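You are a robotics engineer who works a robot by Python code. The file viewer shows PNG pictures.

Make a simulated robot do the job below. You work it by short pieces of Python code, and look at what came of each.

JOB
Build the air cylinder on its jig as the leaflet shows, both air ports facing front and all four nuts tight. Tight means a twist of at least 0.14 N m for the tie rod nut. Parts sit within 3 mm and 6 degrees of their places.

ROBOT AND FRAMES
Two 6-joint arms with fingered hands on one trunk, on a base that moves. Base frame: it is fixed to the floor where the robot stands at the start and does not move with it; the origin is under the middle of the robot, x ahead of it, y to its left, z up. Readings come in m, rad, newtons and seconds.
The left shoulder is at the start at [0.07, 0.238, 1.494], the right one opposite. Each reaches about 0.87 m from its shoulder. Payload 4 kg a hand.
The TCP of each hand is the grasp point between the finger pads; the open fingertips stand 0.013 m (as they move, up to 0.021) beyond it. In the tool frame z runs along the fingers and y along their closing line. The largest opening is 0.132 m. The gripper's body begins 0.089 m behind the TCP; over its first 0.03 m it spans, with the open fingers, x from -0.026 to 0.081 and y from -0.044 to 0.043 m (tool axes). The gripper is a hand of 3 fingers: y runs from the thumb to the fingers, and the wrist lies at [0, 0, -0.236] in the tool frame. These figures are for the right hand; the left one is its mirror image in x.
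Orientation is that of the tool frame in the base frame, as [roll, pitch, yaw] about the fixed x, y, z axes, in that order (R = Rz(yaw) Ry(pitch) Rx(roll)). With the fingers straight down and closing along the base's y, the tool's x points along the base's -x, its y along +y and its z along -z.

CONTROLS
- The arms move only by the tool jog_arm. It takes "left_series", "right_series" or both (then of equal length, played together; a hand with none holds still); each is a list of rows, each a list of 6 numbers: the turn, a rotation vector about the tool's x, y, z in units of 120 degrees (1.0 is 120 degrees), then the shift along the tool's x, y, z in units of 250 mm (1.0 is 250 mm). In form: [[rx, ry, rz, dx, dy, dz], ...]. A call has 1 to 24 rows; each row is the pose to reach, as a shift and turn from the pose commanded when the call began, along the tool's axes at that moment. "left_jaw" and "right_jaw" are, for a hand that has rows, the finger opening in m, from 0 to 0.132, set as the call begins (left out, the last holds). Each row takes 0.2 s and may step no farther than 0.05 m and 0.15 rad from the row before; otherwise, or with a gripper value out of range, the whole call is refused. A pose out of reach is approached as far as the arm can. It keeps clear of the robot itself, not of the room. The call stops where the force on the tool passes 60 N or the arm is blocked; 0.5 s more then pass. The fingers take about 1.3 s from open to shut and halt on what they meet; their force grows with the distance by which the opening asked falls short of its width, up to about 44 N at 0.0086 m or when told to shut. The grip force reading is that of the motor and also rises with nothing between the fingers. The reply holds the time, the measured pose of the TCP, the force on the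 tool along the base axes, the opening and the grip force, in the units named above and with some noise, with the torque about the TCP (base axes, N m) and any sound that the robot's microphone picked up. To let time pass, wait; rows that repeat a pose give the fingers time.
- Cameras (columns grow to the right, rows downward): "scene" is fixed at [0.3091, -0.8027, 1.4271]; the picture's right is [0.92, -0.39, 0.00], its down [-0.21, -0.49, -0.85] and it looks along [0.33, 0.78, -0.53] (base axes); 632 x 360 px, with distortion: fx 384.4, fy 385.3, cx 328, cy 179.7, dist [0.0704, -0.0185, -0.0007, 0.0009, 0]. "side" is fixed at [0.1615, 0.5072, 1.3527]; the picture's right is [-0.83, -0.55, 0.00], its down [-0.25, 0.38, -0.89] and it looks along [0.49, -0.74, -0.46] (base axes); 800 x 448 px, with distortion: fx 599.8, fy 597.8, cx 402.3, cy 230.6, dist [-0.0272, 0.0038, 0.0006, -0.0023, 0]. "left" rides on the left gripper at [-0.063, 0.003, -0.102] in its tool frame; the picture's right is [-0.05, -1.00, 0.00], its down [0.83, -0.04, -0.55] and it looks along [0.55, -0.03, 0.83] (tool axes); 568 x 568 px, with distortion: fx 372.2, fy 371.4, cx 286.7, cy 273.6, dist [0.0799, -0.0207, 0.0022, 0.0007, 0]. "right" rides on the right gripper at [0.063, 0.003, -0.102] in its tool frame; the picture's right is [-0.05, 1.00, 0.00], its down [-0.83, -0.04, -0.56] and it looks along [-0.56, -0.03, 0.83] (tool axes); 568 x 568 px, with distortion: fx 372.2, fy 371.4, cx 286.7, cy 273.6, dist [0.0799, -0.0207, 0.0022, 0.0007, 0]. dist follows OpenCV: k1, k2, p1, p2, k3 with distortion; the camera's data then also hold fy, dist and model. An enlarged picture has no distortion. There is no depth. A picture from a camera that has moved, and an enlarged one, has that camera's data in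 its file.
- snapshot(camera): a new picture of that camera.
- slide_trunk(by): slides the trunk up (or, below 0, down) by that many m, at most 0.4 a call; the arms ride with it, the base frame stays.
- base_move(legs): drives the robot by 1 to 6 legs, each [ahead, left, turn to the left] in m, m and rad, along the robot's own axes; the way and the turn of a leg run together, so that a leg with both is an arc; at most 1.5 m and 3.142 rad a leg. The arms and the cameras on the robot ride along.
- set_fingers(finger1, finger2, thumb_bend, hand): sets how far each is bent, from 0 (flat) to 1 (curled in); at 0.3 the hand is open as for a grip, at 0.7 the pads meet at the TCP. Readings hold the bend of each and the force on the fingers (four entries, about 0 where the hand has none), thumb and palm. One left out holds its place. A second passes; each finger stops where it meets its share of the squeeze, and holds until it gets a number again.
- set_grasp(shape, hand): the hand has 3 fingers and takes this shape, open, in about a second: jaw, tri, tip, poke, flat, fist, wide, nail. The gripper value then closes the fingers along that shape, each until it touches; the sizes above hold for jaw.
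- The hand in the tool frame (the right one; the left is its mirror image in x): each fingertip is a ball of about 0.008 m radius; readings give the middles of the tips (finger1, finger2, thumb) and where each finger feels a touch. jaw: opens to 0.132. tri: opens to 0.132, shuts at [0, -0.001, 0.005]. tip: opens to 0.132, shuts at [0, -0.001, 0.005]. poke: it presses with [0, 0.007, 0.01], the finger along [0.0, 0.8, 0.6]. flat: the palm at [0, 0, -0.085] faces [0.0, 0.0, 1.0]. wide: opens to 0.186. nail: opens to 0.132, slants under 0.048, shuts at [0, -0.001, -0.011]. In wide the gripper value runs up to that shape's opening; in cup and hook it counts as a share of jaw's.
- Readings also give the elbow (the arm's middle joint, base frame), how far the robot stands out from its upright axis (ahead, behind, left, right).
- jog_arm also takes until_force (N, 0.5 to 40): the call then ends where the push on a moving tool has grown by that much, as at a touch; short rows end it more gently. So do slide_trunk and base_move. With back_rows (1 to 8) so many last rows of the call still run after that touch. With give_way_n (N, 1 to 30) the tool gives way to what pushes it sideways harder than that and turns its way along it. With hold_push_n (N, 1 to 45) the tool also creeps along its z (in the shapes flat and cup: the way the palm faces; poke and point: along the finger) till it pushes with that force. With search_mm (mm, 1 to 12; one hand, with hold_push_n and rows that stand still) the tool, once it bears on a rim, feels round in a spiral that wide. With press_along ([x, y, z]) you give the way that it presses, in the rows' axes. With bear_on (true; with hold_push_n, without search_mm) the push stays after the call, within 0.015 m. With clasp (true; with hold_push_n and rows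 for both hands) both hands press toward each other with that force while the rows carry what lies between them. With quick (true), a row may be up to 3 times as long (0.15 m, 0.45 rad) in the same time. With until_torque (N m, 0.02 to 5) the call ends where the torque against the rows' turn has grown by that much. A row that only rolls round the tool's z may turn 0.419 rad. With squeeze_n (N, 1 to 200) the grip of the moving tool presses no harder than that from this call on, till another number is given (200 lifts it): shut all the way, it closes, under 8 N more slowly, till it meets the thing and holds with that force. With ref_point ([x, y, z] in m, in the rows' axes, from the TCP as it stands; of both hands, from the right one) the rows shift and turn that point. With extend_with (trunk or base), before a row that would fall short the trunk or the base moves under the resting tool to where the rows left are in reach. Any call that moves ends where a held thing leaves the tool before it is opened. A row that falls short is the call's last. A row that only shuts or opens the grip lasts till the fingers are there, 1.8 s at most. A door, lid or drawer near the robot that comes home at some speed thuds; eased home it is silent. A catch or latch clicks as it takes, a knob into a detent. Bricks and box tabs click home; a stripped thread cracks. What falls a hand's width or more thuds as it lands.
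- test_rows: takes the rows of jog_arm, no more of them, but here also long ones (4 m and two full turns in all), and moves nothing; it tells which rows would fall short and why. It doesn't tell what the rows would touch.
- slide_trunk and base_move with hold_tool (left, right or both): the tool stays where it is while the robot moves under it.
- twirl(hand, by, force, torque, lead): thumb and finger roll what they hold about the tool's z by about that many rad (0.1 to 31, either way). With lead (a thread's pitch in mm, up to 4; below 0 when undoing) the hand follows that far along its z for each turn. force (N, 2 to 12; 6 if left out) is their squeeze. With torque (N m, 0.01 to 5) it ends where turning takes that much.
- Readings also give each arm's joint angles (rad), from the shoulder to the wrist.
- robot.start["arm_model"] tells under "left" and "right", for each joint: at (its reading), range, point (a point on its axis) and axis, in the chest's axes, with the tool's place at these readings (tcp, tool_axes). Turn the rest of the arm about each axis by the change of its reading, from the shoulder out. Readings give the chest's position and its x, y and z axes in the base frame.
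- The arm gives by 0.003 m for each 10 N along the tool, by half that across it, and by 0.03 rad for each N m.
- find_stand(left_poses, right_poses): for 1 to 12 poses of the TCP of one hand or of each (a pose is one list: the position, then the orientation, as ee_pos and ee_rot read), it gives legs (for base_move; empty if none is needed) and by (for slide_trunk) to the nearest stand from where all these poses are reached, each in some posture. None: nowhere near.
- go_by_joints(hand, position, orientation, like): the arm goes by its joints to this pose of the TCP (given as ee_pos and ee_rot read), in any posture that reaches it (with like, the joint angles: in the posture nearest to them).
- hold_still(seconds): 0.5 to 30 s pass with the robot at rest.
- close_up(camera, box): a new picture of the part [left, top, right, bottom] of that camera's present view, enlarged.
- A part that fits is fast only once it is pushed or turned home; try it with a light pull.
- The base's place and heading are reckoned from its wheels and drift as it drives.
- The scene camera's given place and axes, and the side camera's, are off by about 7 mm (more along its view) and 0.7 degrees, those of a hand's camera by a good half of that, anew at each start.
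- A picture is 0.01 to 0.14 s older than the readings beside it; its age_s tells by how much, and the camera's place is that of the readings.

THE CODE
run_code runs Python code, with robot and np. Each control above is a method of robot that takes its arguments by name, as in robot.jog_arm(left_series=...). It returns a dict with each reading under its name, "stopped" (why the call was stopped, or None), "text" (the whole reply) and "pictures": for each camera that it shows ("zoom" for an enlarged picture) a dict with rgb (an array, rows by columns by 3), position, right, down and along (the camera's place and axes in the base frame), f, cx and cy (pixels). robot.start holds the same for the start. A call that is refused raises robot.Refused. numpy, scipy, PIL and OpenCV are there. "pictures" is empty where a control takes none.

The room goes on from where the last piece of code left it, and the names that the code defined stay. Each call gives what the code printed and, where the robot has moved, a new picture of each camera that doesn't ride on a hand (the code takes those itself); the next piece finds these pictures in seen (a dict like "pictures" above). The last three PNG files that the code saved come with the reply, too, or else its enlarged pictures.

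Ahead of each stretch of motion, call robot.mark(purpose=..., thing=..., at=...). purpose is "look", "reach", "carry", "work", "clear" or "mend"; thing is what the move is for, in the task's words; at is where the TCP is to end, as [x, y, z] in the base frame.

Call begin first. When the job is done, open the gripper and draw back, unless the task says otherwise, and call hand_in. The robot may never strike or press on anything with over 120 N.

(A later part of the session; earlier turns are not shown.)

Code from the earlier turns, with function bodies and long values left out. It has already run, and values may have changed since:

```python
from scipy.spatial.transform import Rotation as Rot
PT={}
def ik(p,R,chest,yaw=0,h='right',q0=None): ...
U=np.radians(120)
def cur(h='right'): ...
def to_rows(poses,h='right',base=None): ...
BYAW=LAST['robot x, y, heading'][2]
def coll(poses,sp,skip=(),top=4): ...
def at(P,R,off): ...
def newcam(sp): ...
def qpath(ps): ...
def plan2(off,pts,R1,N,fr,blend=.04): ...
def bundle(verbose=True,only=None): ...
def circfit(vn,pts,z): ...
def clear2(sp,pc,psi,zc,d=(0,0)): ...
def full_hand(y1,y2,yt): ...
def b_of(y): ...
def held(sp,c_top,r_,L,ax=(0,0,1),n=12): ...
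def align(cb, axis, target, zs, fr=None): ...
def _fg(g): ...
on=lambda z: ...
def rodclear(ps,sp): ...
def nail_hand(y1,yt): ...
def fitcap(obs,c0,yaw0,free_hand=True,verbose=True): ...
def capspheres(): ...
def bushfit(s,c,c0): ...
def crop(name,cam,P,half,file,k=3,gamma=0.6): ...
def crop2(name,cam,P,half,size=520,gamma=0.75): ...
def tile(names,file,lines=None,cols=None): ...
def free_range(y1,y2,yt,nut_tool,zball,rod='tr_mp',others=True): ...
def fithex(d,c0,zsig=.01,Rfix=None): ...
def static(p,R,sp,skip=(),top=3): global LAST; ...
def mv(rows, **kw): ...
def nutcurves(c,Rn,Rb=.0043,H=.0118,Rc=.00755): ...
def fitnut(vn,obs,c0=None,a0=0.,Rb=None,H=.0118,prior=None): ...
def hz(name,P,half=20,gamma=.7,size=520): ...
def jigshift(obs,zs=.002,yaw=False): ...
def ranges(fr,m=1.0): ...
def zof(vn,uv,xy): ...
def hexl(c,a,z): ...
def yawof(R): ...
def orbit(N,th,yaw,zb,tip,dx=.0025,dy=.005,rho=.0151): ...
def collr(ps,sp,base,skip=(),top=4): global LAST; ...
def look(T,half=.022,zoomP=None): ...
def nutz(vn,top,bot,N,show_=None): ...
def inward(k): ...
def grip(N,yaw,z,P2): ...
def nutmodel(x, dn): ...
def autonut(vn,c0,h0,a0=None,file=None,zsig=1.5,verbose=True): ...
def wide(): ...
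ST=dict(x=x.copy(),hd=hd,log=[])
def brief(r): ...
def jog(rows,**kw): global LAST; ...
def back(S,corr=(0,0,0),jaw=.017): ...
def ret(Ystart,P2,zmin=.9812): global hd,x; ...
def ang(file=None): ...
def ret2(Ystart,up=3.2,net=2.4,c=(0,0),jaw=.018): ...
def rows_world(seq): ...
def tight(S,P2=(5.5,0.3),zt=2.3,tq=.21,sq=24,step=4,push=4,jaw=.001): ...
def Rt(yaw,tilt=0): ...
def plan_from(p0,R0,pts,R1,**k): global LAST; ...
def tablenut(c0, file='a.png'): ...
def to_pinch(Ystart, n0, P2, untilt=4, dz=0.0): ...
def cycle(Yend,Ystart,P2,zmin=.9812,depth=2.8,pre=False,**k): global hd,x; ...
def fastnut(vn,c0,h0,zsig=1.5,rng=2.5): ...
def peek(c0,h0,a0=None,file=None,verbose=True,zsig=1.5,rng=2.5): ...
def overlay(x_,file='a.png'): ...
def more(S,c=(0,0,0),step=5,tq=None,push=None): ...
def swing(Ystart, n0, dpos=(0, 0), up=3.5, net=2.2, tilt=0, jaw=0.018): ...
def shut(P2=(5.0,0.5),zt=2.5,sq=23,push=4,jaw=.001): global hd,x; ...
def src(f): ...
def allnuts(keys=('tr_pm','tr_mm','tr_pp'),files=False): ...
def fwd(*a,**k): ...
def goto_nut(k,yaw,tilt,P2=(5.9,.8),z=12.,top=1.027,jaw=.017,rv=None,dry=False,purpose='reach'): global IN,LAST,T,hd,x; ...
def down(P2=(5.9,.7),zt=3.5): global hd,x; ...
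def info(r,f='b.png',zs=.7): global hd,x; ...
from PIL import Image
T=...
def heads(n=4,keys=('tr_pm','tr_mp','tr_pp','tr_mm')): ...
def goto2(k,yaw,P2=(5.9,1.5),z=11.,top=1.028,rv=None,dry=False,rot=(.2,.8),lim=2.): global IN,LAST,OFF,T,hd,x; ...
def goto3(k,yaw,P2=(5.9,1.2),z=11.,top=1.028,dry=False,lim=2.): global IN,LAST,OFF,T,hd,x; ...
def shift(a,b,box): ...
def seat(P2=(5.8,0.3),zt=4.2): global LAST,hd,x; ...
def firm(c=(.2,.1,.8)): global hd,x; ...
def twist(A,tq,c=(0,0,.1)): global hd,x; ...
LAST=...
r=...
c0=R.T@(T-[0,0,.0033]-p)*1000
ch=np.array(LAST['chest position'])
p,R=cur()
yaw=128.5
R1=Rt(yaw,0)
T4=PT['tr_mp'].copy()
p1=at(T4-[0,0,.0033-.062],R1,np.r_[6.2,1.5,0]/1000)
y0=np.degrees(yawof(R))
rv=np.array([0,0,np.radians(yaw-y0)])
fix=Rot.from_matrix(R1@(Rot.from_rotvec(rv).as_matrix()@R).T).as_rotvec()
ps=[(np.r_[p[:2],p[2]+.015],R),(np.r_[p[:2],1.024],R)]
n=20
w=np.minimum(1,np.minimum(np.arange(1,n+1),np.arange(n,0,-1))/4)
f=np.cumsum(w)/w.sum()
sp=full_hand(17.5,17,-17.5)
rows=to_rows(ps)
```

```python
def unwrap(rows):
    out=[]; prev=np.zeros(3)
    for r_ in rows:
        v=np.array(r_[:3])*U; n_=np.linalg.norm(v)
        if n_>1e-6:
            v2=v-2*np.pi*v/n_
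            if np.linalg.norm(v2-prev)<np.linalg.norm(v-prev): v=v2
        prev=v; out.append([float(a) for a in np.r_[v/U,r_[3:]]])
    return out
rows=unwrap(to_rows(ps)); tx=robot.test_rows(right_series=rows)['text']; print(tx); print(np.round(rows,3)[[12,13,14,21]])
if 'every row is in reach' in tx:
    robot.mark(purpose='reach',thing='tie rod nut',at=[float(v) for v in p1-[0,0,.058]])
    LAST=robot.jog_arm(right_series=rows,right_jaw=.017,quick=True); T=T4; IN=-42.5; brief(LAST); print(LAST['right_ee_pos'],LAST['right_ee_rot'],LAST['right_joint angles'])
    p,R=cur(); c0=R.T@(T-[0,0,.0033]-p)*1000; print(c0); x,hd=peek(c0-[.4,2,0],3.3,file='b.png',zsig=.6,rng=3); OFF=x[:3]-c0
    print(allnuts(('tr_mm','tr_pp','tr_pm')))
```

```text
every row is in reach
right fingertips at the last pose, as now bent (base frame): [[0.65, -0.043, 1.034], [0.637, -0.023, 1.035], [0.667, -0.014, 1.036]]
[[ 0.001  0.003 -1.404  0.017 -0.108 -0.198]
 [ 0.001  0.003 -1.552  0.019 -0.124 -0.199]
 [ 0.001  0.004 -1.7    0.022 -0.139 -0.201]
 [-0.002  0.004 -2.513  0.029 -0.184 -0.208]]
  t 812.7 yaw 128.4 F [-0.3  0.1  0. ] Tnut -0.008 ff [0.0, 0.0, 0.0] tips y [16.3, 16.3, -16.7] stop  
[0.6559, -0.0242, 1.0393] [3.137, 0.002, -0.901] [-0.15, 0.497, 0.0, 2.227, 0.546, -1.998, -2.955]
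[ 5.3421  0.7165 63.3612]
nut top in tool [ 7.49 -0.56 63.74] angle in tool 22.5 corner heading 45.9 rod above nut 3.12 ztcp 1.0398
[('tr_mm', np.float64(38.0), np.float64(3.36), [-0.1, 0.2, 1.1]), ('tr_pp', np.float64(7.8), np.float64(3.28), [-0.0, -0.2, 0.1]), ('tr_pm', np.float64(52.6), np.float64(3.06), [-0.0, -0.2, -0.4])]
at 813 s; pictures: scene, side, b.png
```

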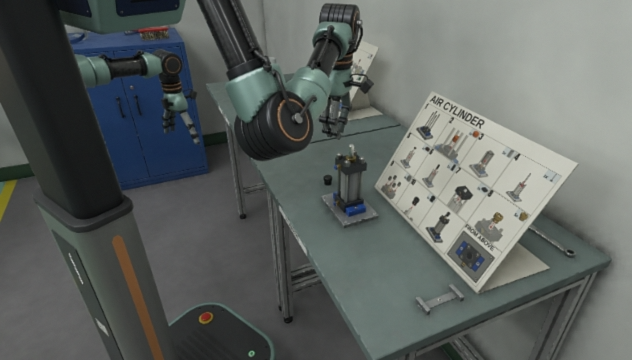

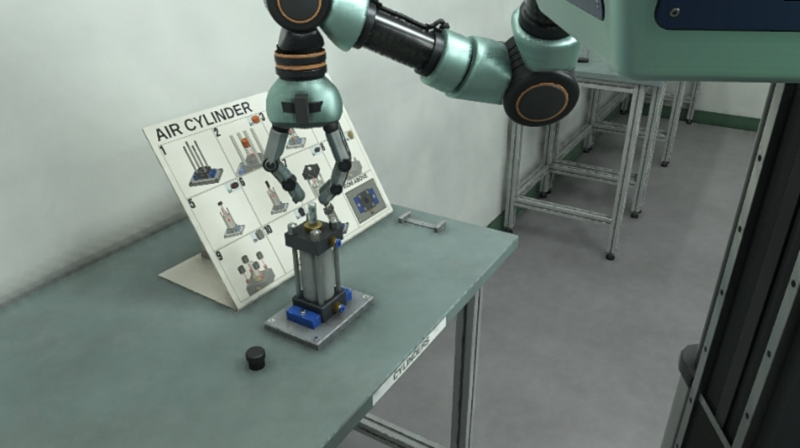

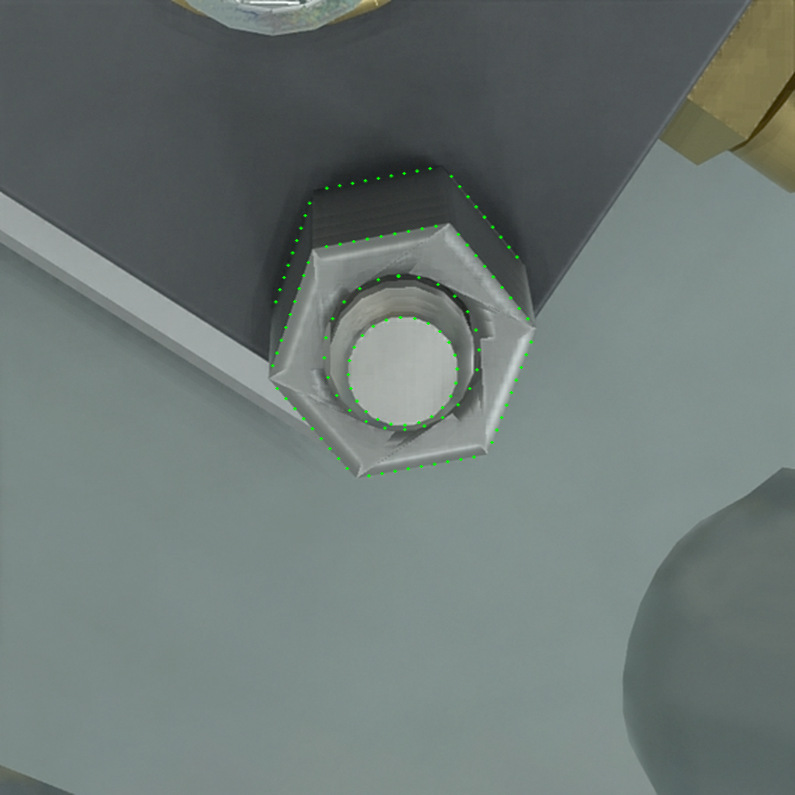

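```python
LAST=robot.slide_trunk(by=-0.05,until_force=4); brief(LAST); print(LAST['right_ee_pos'],LAST['right_joint angles'],LAST['chest position'])
p,R=cur(); c0=R.T@(T-[0,0,.0033]-p)*1000; print(c0); x,hd=peek(c0+[.8,-1.3,0],3.3,file='b.png',zsig=.6,rng=3)
```

```text
t 816.3 yaw 128.2 F [0.3 0.6 0.8] Tnut 0.007 ff [0.1, 0.0, 0.1] tips y [16.3, 16.3, -16.7] stop  
[0.6541, -0.025, 0.9896] [-0.154, 0.494, 0.0, 2.224, 0.541, -1.995, -2.957] [0.2013, 0.0683, 1.4049]
[ 5.703  -0.9938 13.6624]
nut top in tool [ 7.67 -0.8  13.96] angle in tool 22.1 corner heading 46.1 rod above nut 3.16 ztcp 0.99
at 816 s; pictures: scene, side, b.png
```

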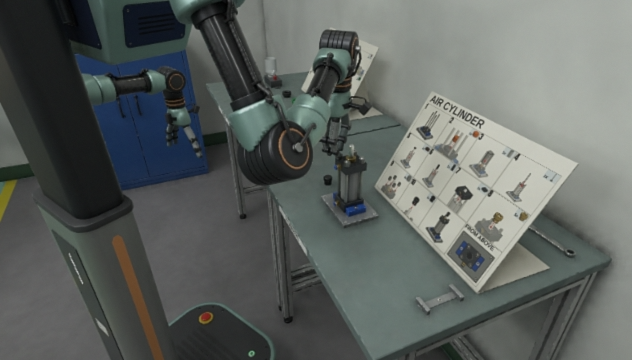

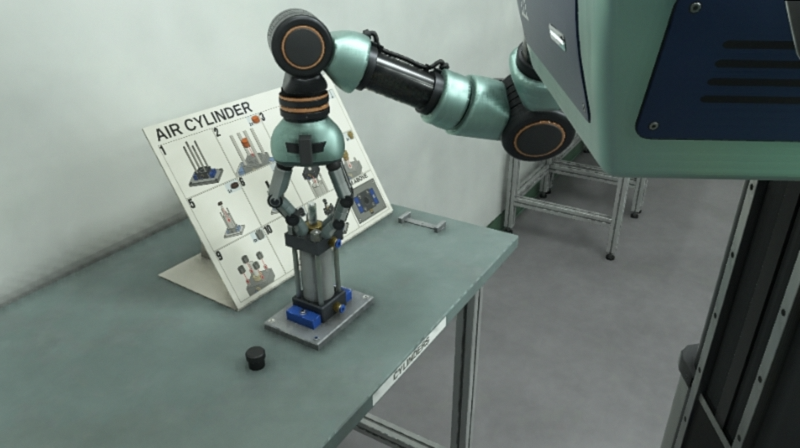

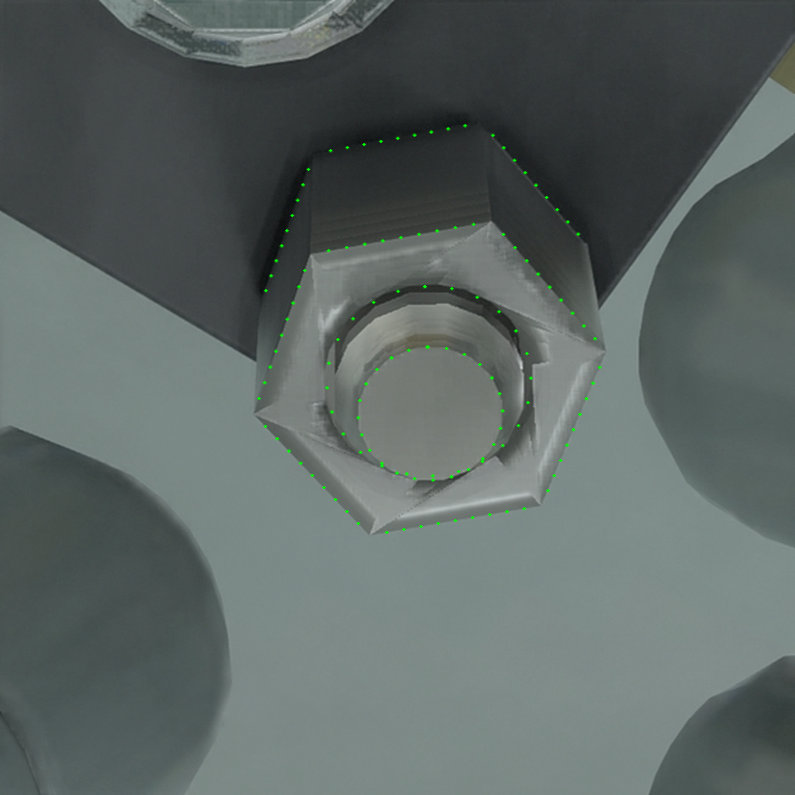

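```python
r=seat(P2=(6.2,.3)); print(r['right_joint angles'])
if r['right_finger forces'][4]<4:
    LAST=r=robot.hold_still(seconds=.5); info(r,zs=.6); print(r['right_opening'])
```

```text
t 817.4 yaw 128.5 F [ 0.  -0.3 -0.4] Tnut -0.009 ff [0.0, 0.1, 0.0] tips y [16.3, 16.3, -16.7] stop  
nut top in tool [ 5.33 -0.47  6.9 ] angle in tool 22.0 corner heading 46.4 rod above nut 3.98 ztcp 0.9821
  t 818.8 yaw 128.5 F [0.7 0.1 0.9] Tnut 0.026 ff [4.1, 0.0, 3.7] tips y [9.0, 3.5, -6.5] stop  
   touch [[0.0101, 0.0078, 0.0073], None, [0.0013, -0.0033, 0.0019]] T [-0.03, -0.02, 0.03] gf 3.7 tips z [5.1, 1.6, 2.7]
nut top in tool [7.38 0.99 3.08] angle in tool 30.1 corner heading 38.4 rod above nut 3.44 ztcp 0.9788
   by readings [6.2 1.8 2.5]
0.0039
[-0.164, 0.473, 0.0, 2.201, 0.51, -1.965, -2.986]
  t 819.3 yaw 128.5 F [-0.4 -1.6 -0.5] Tnut -0.013 ff [1.0, 0.1, 0.0] tips y [10.7, 8.3, -9.1] stop  
   touch [[0.0108, 0.0073, 0.005], None, None] T [-0.02, -0.04, -0.02] gf 1.6 tips z [5.1, 3.6, 2.6]
nut top in tool [7.21 0.22 3.38] angle in tool 32.5 corner heading 36.0 rod above nut 3.4 ztcp 0.9792
   by readings [4.7 1.2 4.2]
0.0042
at 819 s; pictures: scene, side, b.png
```

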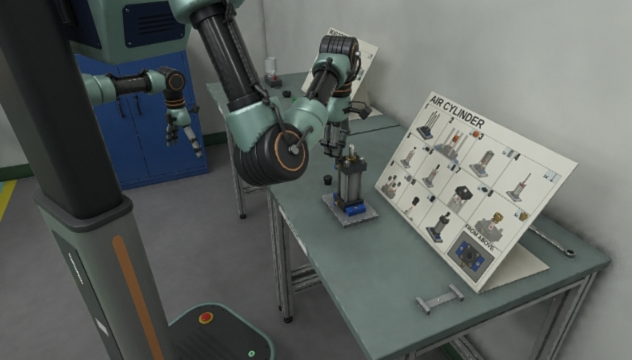

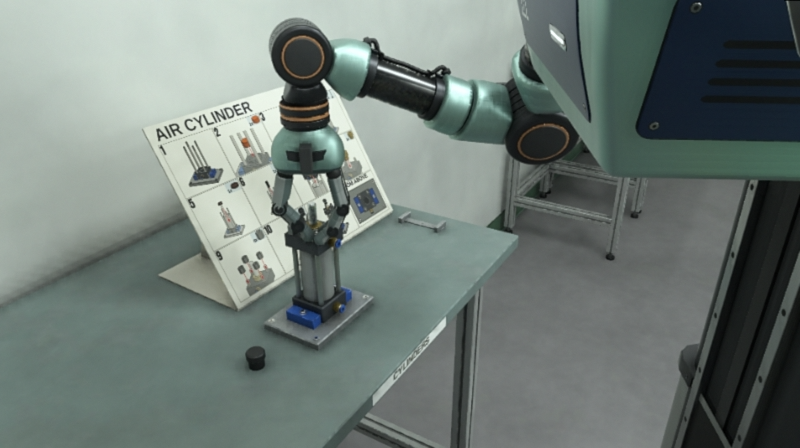

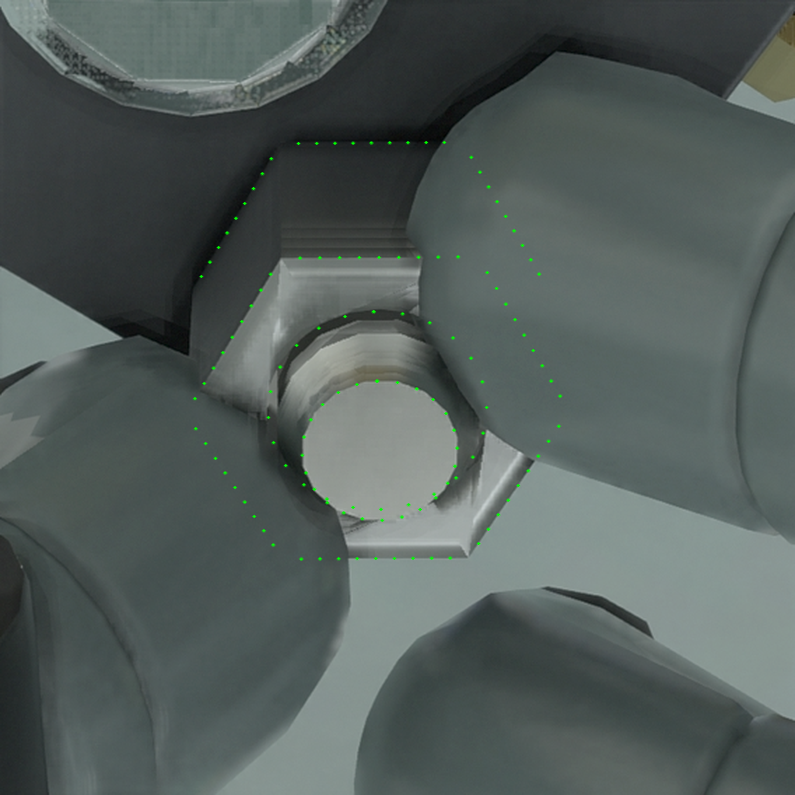

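```python
robot.mark(purpose='work',thing='tie rod nut',at=[float(v) for v in cur()[0]])
if firm((.7,0,.3)): twist((4,8,12),.3,c=(0,0,.2))
```

```text
t 821.0 yaw 128.4 F [-5.1  4.2  4.5] Tnut -0.059 ff [11.0, 0.1, 28.4] tips y [8.1, -6.2, 1.9] stop  
    [0.05, -0.02, -0.07] [[0.0096, 0.0084, 0.0081], None, [0.0037, 0.0022, 0.0051]] [-6.4737  1.3726 -4.4842]
nut top in tool [6.44 0.81 4.72] angle in tool 46.4 corner heading 22.1 rod above nut 3.72 ztcp 0.9802
  t 822.5 yaw 116.5 F [ 2.9 -7.2  8.5] Tnut 0.049 ff [19.2, 9.3, 17.1] tips y [-0.8, -8.0, 10.8] stop stopped in row 3 (right hand): the held thing left the tool; the comma 
    [-0.07, -0.09, 0.06] [[0.007, 0.0012, 0.0083], [-0.0057, -0.0042, 0.0023], [0.0013, 0.0031, -0.0011]] [ 7.8226  0.6068 -8.4226]
nut top in tool [6.19 2.52 5.55] angle in tool 52.5 corner heading 4.0 rod above nut 3.78 ztcp 0.981
at 822 s; pictures: scene, side, a.png, b.png
```

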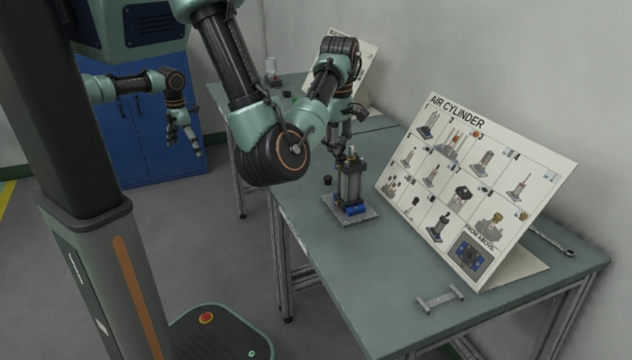

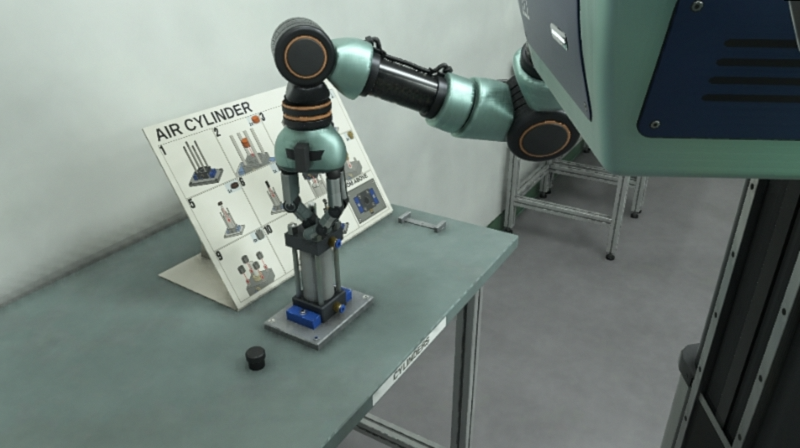

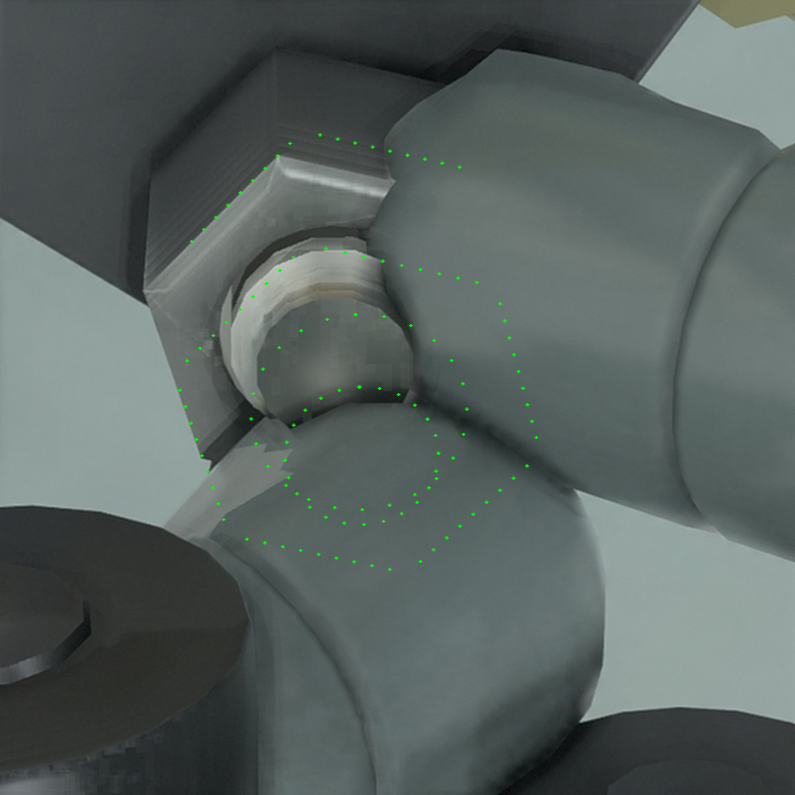

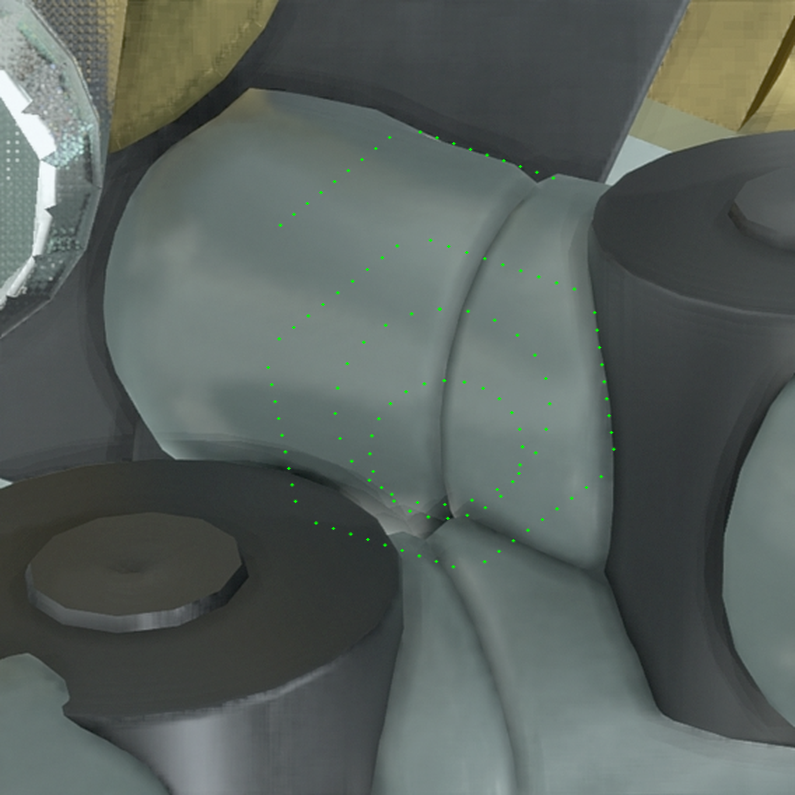

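```python
p,R=cur(); print(LAST['right_fingertips'],R.T@(T-[0,0,.0033]-p)*1000,LAST['right_joint angles'])
robot.mark(purpose='mend',thing='tie rod nut',at=[float(p[0]),float(p[1]),float(p[2]+.016)])
r=jog([(0,0,0,0,0,-3),(0,0,0,0,0,-7),(0,0,0,0,0,-11),(0,0,0,0,0,-14)],squeeze_n=6)
brief(r); print(r.get('right_touch'),r['right_ee_pos'],r['right_fingertips'],r['right_joint angles'],r['chest position'])
```

```text
[[0.0122, -0.0008, 0.0033], [-0.0122, -0.008, -0.0005], [0.0, 0.0108, -0.0057]] [ 0.5345 -1.3327  3.3741] [-0.173, 0.49, 0.0, 2.204, 0.513, -1.96, -2.772]
  t 823.6 yaw 116.4 F [ 3.7 -7.3 -2.9] Tnut -0.077 ff [0.1, 0.0, 0.1] tips y [-3.0, -2.8, 5.4] stop  
None [0.6573, -0.0304, 0.9875] [[0.0118, -0.003, 0.0032], [-0.0113, -0.0028, 0.002], [-0.0001, 0.0054, -0.0017]] [-0.161, 0.51, 0.0, 2.222, 0.543, -1.984, -2.745] [0.2031, 0.0678, 1.4043]
at 824 s; pictures: scene, side
```

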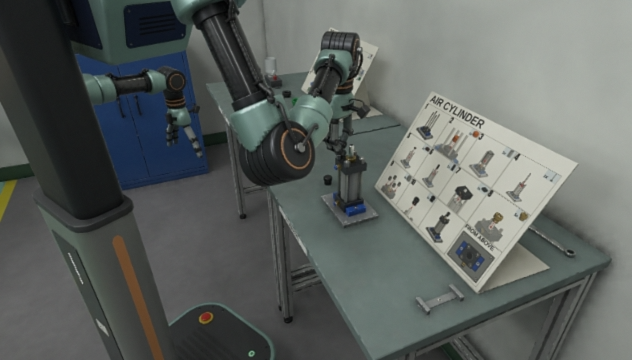

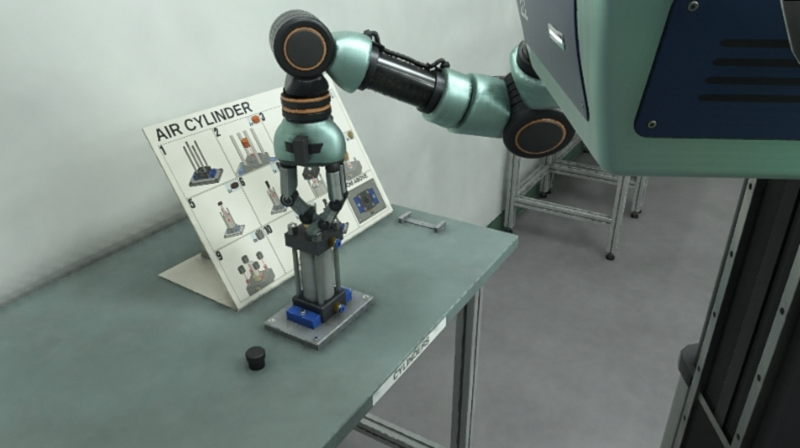

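```python
print(LAST['text'].split('right_ee_pos')[1])
r=robot.snapshot(camera='right'); Image.fromarray(r['pictures']['right']['rgb']).resize((1136,1136),Image.LANCZOS).save('r.png')
r=robot.close_up(camera='side',box=[265,190,385,270]); Image.fromarray(r['pictures']['zoom']['rgb']).save('s.png')
r=robot.close_up(camera='scene',box=[310,130,390,190]); Image.fromarray(r['pictures']['zoom']['rgb']).save('c.png')
```

```text
: [0.6573, -0.0304, 0.9875]
right_ee_rot: [3.137, -0.01, -1.11]
right_force: [3.7, -7.3, -2.9]
right_ft_torque: [-0.08, 0.01, -0.06]
right_opening: 0.0
right_grasp_force: 6.6
right_shape: tip
right_bend: [0.74, 0.75, 0.86]
right_finger forces: [0.1, 0.0, 0.0, 0.0, 0.1, 0.0]
right_fingertips: [[0.0118, -0.003, 0.0032], [-0.0113, -0.0028, 0.002], [-0.0001, 0.0054, -0.0017]]
right_joint angles: [-0.161, 0.51, 0.0, 2.222, 0.543, -1.984, -2.745]
right_elbow: [0.4483, -0.2425, 1.1252]
right joints allow a turn about the tool's z of: [5.76, -0.175]
trunk travel left (down, up): [-0.851, 0.089]
robot x, y, heading: [0.2032, 0.0697, 0.532]
stands out: [0.406, 0.261, 0.394, 0.468]
chest position: [0.2031, 0.0678, 1.4043]
chest axes: [[0.8622, 0.5066, -0.0012], [-0.5066, 0.8622, 0.0019], [0.002, -0.001, 1.0]]
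at 827 s; pictures: r.png, s.png, c.png
```

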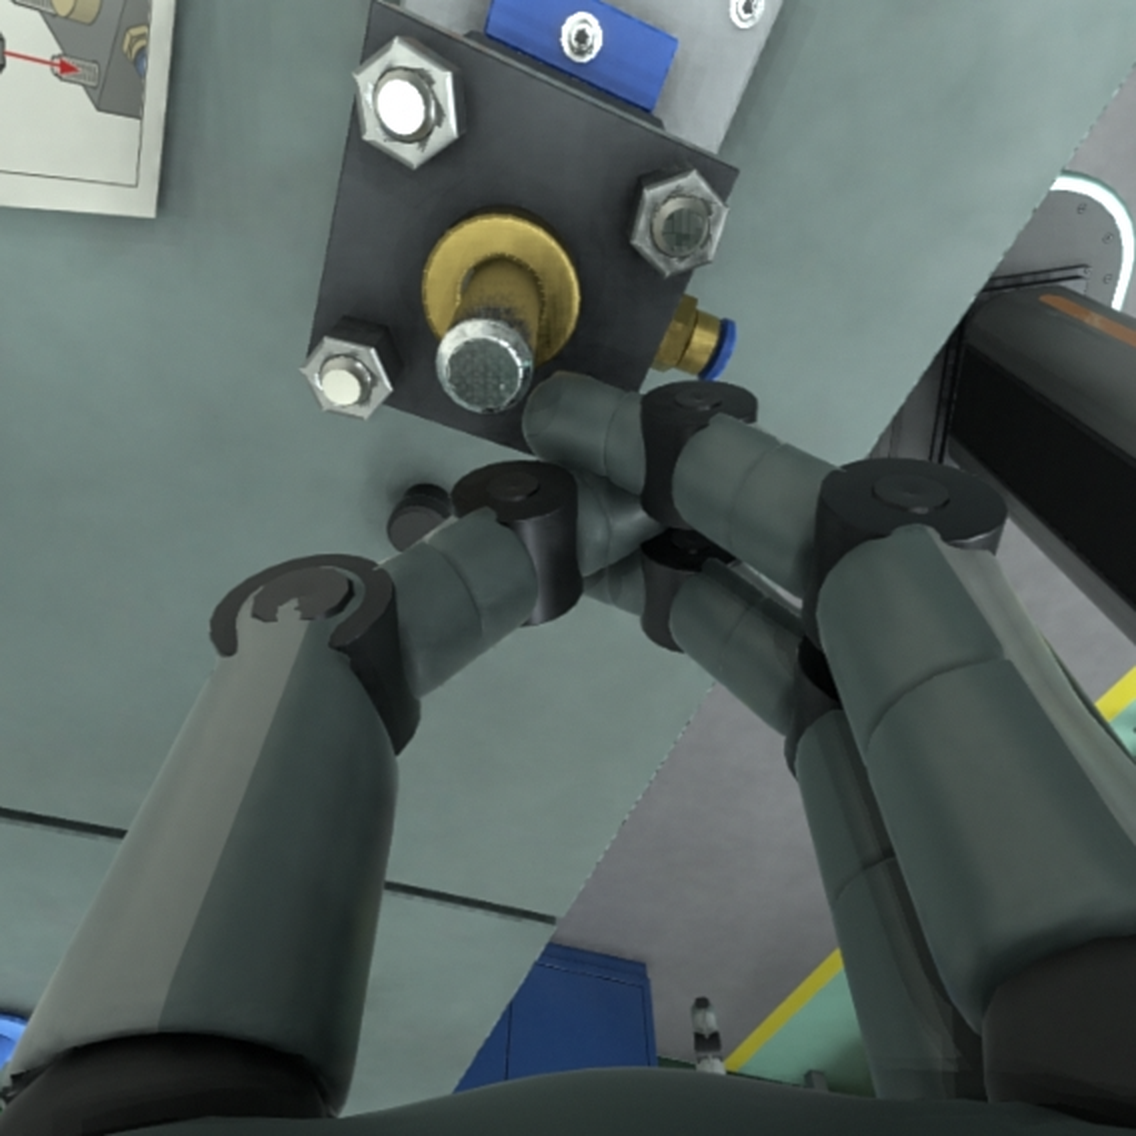

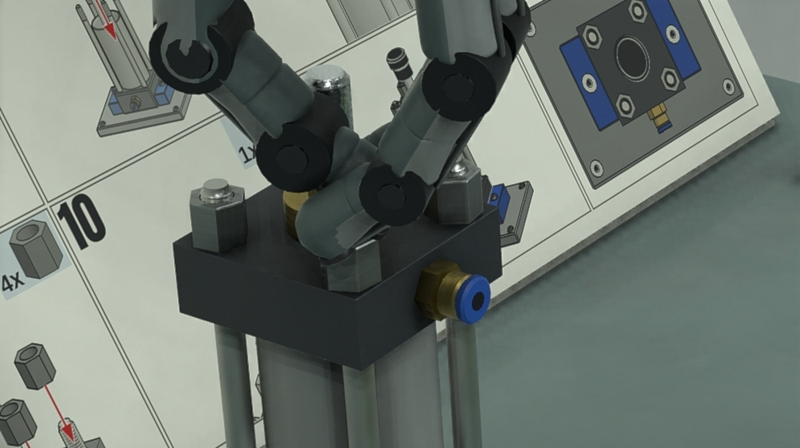

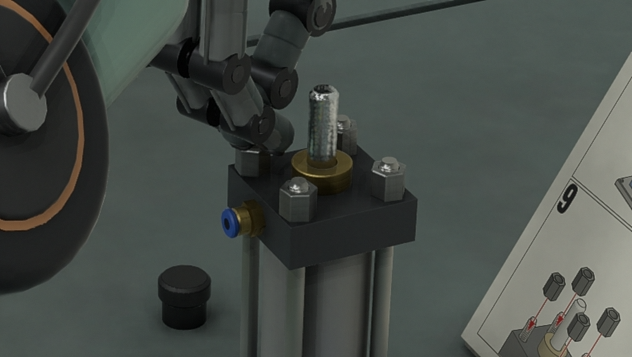

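```python
LAST=r=robot.hold_still(seconds=.5); brief(r); p,R=cur(); print(r.get('right_touch'),r['right_ee_pos'],r['right_fingertips'],R.T@(T-[0,0,.0033]-p)*1000,r['right_joint angles'],r['right_mean force'])
```

```text
t 829.7 yaw 116.4 F [ 2.7 -7.1 -2.4] Tnut -0.04 ff [0.1, 0.0, 0.0] tips y [-3.0, -2.8, 4.6] stop  
None [0.6572, -0.0304, 0.9876] [[0.0118, -0.003, 0.0032], [-0.0113, -0.0028, 0.002], [-0.0005, 0.0046, -0.0008]] [-0.9371 -1.7426 11.6511] [-0.161, 0.51, 0.0, 2.222, 0.543, -1.984, -2.745] [2.69, -7.03, -2.5]
at 830 s; pictures: scene, side
```

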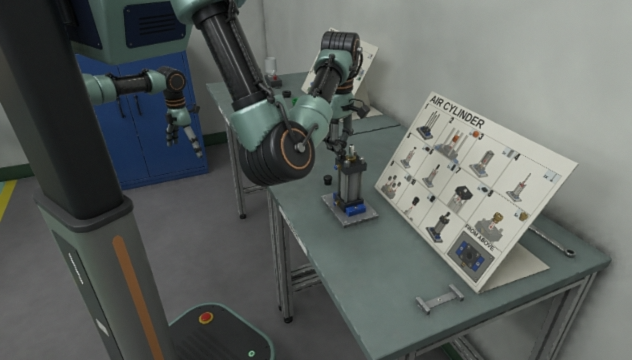

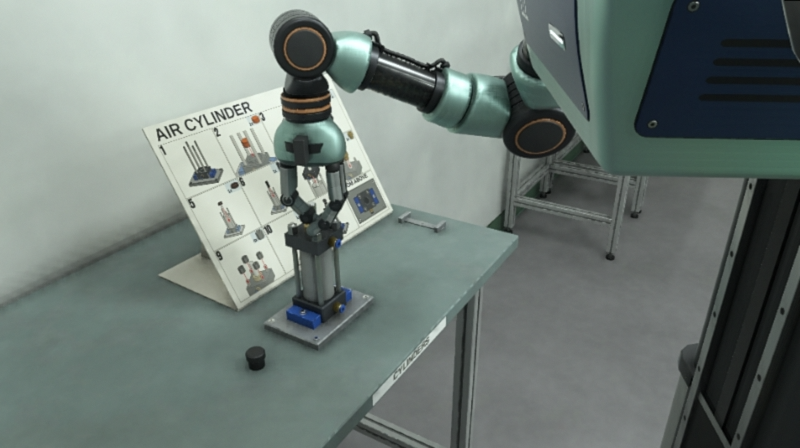

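```python
r=jog([(0,0,0,3,0,0),(0,0,0,5,0,-1),(0,0,0,5,0,-3)]); brief(r); p,R=cur(); print(r.get('right_touch'),r['right_ee_pos'],R.T@(T-[0,0,.0033]-p)*1000,r['right_joint angles'],r['chest position'])
```

```text
t 832.6 yaw 116.5 F [-0.2 -0.1  0.3] Tnut 0.022 ff [0.0, 0.0, 0.1] tips y [-3.0, -2.8, 4.6] stop  
None [0.6588, -0.0305, 0.9932] [-1.69   -0.3139 17.261 ] [-0.159, 0.545, 0.0, 2.229, 0.585, -1.974, -2.724] [0.2011, 0.0688, 1.4059]
at 833 s; pictures: scene, side
```

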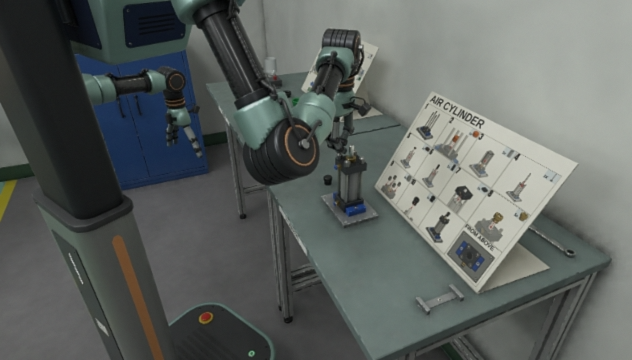

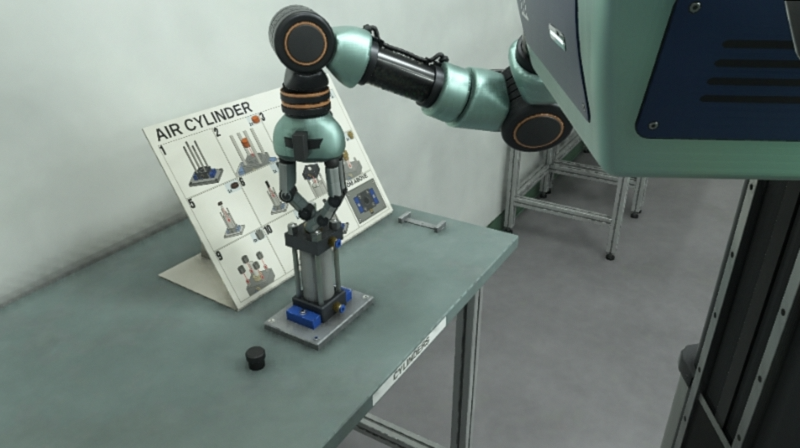

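```python
r=jog([(0,0,0,-1,0,-2.5),(0,0,0,-4,0,-2.5),(0,0,0,-6.5,-1.5,-1)],jaw=.017,squeeze_n=14); brief(r)
LAST=robot.hold_still(seconds=.5)
p,R=cur(); c0=R.T@(T-[0,0,.0033]-p)*1000; print(c0); x,hd=peek(c0+[1,-1,0],3.3,file='b.png',zsig=.6,rng=3); OFF=x[:3]-c0
print(allnuts(('tr_mm','tr_pp','tr_pm'))); x,hd=peek(x[:3],3.3,file='b.png',zsig=.6,rng=1.)
r=robot.close_up(camera='side',box=[265,190,385,270]); Image.fromarray(r['pictures']['zoom']['rgb']).save('s.png')
```

```text
t 835.8 yaw 116.6 F [-0.1 -0.8 -0.1] Tnut -0.008 ff [0.0, 0.0, 0.1] tips y [15.8, 16.2, -18.2] stop  
[ 5.0175  1.6925 17.889 ]
nut top in tool [ 5.68  0.18 18.86] angle in tool 31.9 corner heading 24.6 rod above nut 3.16 ztcp 0.9949
[('tr_mm', np.float64(40.2), np.float64(3.3), [-0.2, 0.1, 0.8]), ('tr_pp', np.float64(9.2), np.float64(3.3), [-0.2, -0.2, 0.5]), ('tr_pm', np.float64(54.2), np.float64(3.06), [-0.2, -0.1, 0.1])]
nut top in tool [ 5.62  0.18 19.01] angle in tool 31.9 corner heading 24.5 rod above nut 3.16 ztcp 0.9951
at 836 s; pictures: scene, side, b.png, s.png
```

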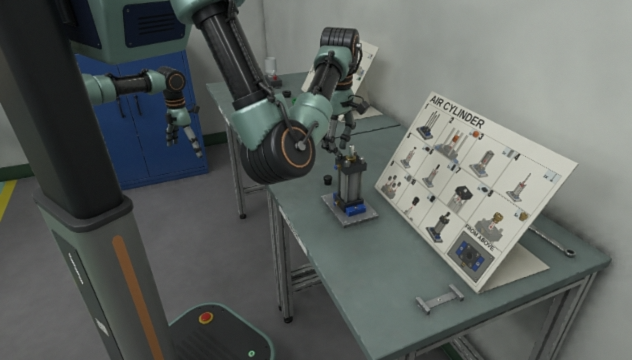

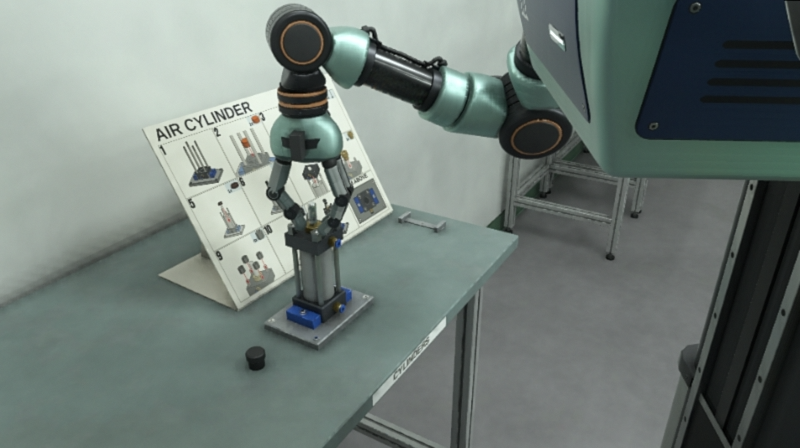

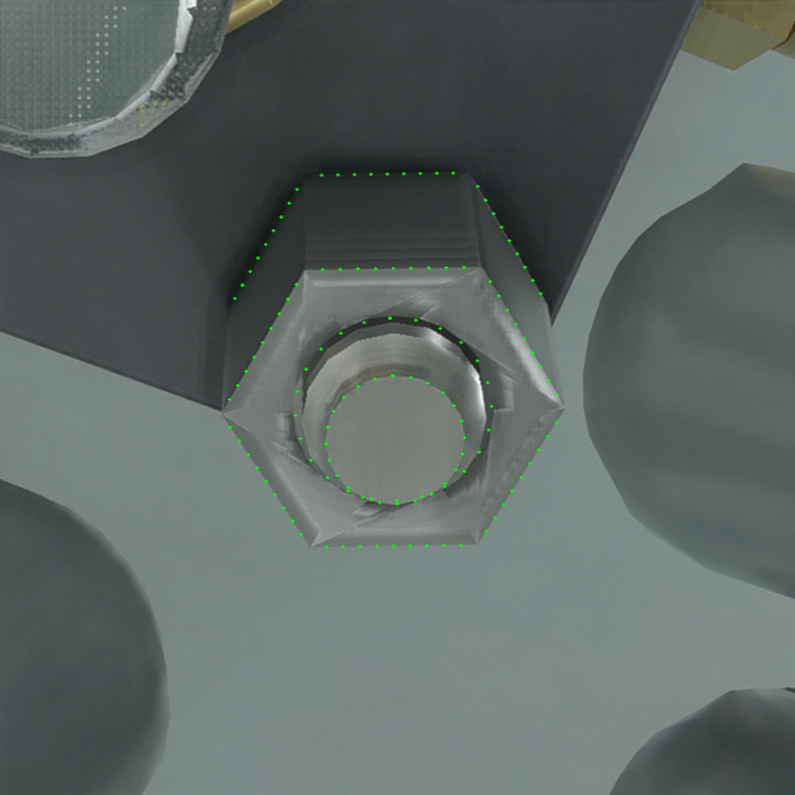

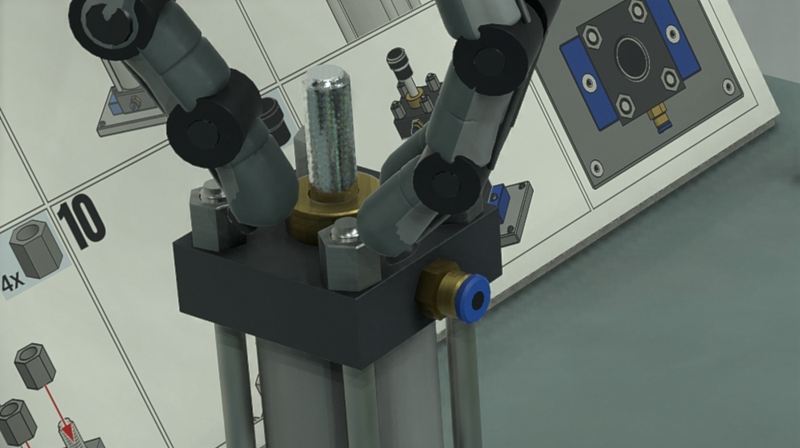

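```python
robot.mark(purpose='mend',thing='tie rod nut',at=[float(T[0]),float(T[1]),0.98])
p,R=cur(); c0=R.T@(T-[0,0,.0033]-p)*1000; x[2]=(x[2]+c0[2])/2
down(P2=(5.9,.3),zt=4.5)
LAST=robot.hold_still(seconds=.5); x[:3]=[5.9,.3,4.5]; info(LAST,zs=.5)
```

```text
t 837.4 yaw 116.5 F [0.1 0.6 0.2] Tnut -0.012 ff [0.0, 0.0, 0.0] tips y [15.8, 16.2, -18.2] stop  
nut top in tool [6.06 0.   4.57] angle in tool 32.0 corner heading 24.5 rod above nut 3.14 ztcp 0.9806
  t 837.9 yaw 116.5 F [0.2 0.7 0.4] Tnut -0.022 ff [0.0, 0.0, 0.0] tips y [15.8, 16.2, -18.2] stop  
   touch None T [-0.02, -0.02, -0.02] gf 0.0 tips z [4.5, 4.5, 4.5]
nut top in tool [ 6.16 -0.15  4.42] angle in tool 31.9 corner heading 24.6 rod above nut 3.16 ztcp 0.9805
   by readings [5.2 0.9 3.6]
at 838 s; pictures: scene, side, b.png
```

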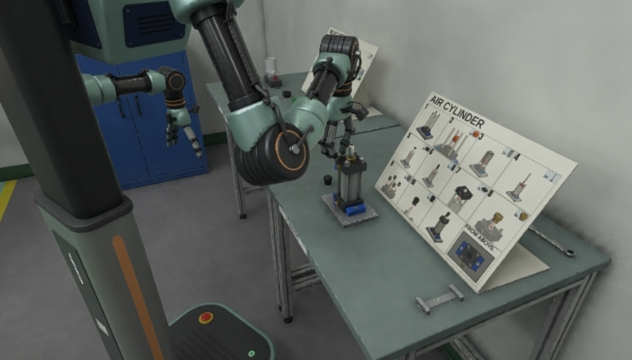

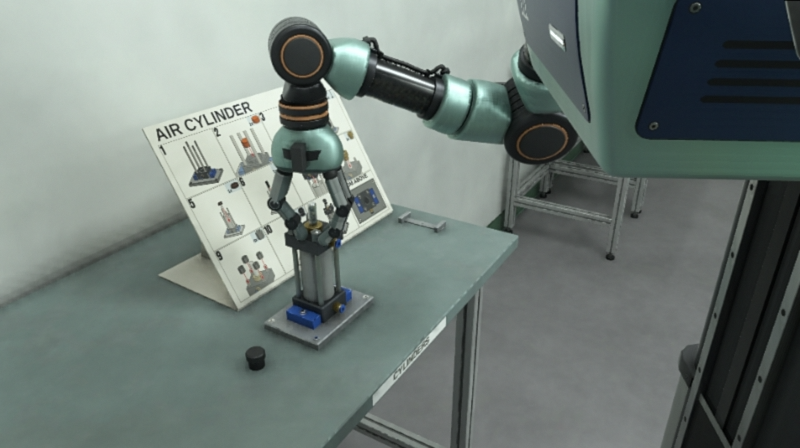

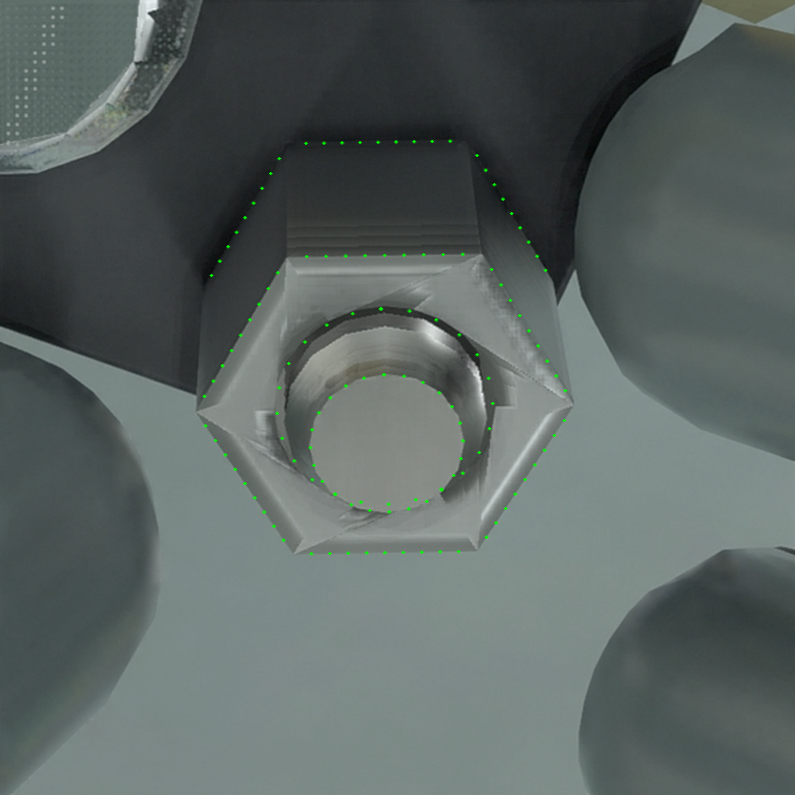

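```python
r=jog([(0,0,0,.2,-.3,0)]*5,jaw=.005,squeeze_n=12); x[:3]=[6.3,.2,4.3]; ST['ref']=[.006,.0003,.005]; info(r,f='a.png',zs=.5); print(r['right_opening'])
if min(r['right_finger forces'][0],r['right_finger forces'][4])>2:
    r=jog(rows_world([(3,0,(0,0,0)),(6,0,(0,0,0)),(6,0,(0,0,0))]),ref_point=ST['ref']); info(r,zs=.5)
```

```text
t 839.6 yaw 116.5 F [-0.3  0.  -0.5] Tnut -0.038 ff [3.0, 0.0, 3.0] tips y [12.7, 6.7, -11.7] stop  
   touch [[0.0082, 0.0063, 0.0048], None, [0.003, -0.0036, 0.0041]] T [0.01, 0.02, -0.04] gf 5.6 tips z [5.5, 2.7, 2.8]
nut top in tool [6.05 0.7  4.75] angle in tool 32.2 corner heading 24.3 rod above nut 3.42 ztcp 0.9805
   by readings [5.5 2.8 4.7]
0.0082
  t 840.6 yaw 110.7 F [1.  1.  0.1] Tnut 0.032 ff [3.1, 0.0, 3.9] tips y [12.5, 6.7, -11.7] stop  
   touch [[0.0079, 0.0072, 0.0052], None, [0.0039, -0.006, 0.005]] T [0.0, 0.0, 0.04] gf 5.3 tips z [5.2, 2.7, 2.8]
nut top in tool [ 6.23 -0.11  5.35] angle in tool 25.9 corner heading 24.7 rod above nut 3.42 ztcp 0.9811
   by readings [5.8 1.6 6.1]
at 841 s; pictures: scene, side, a.png, b.png
```

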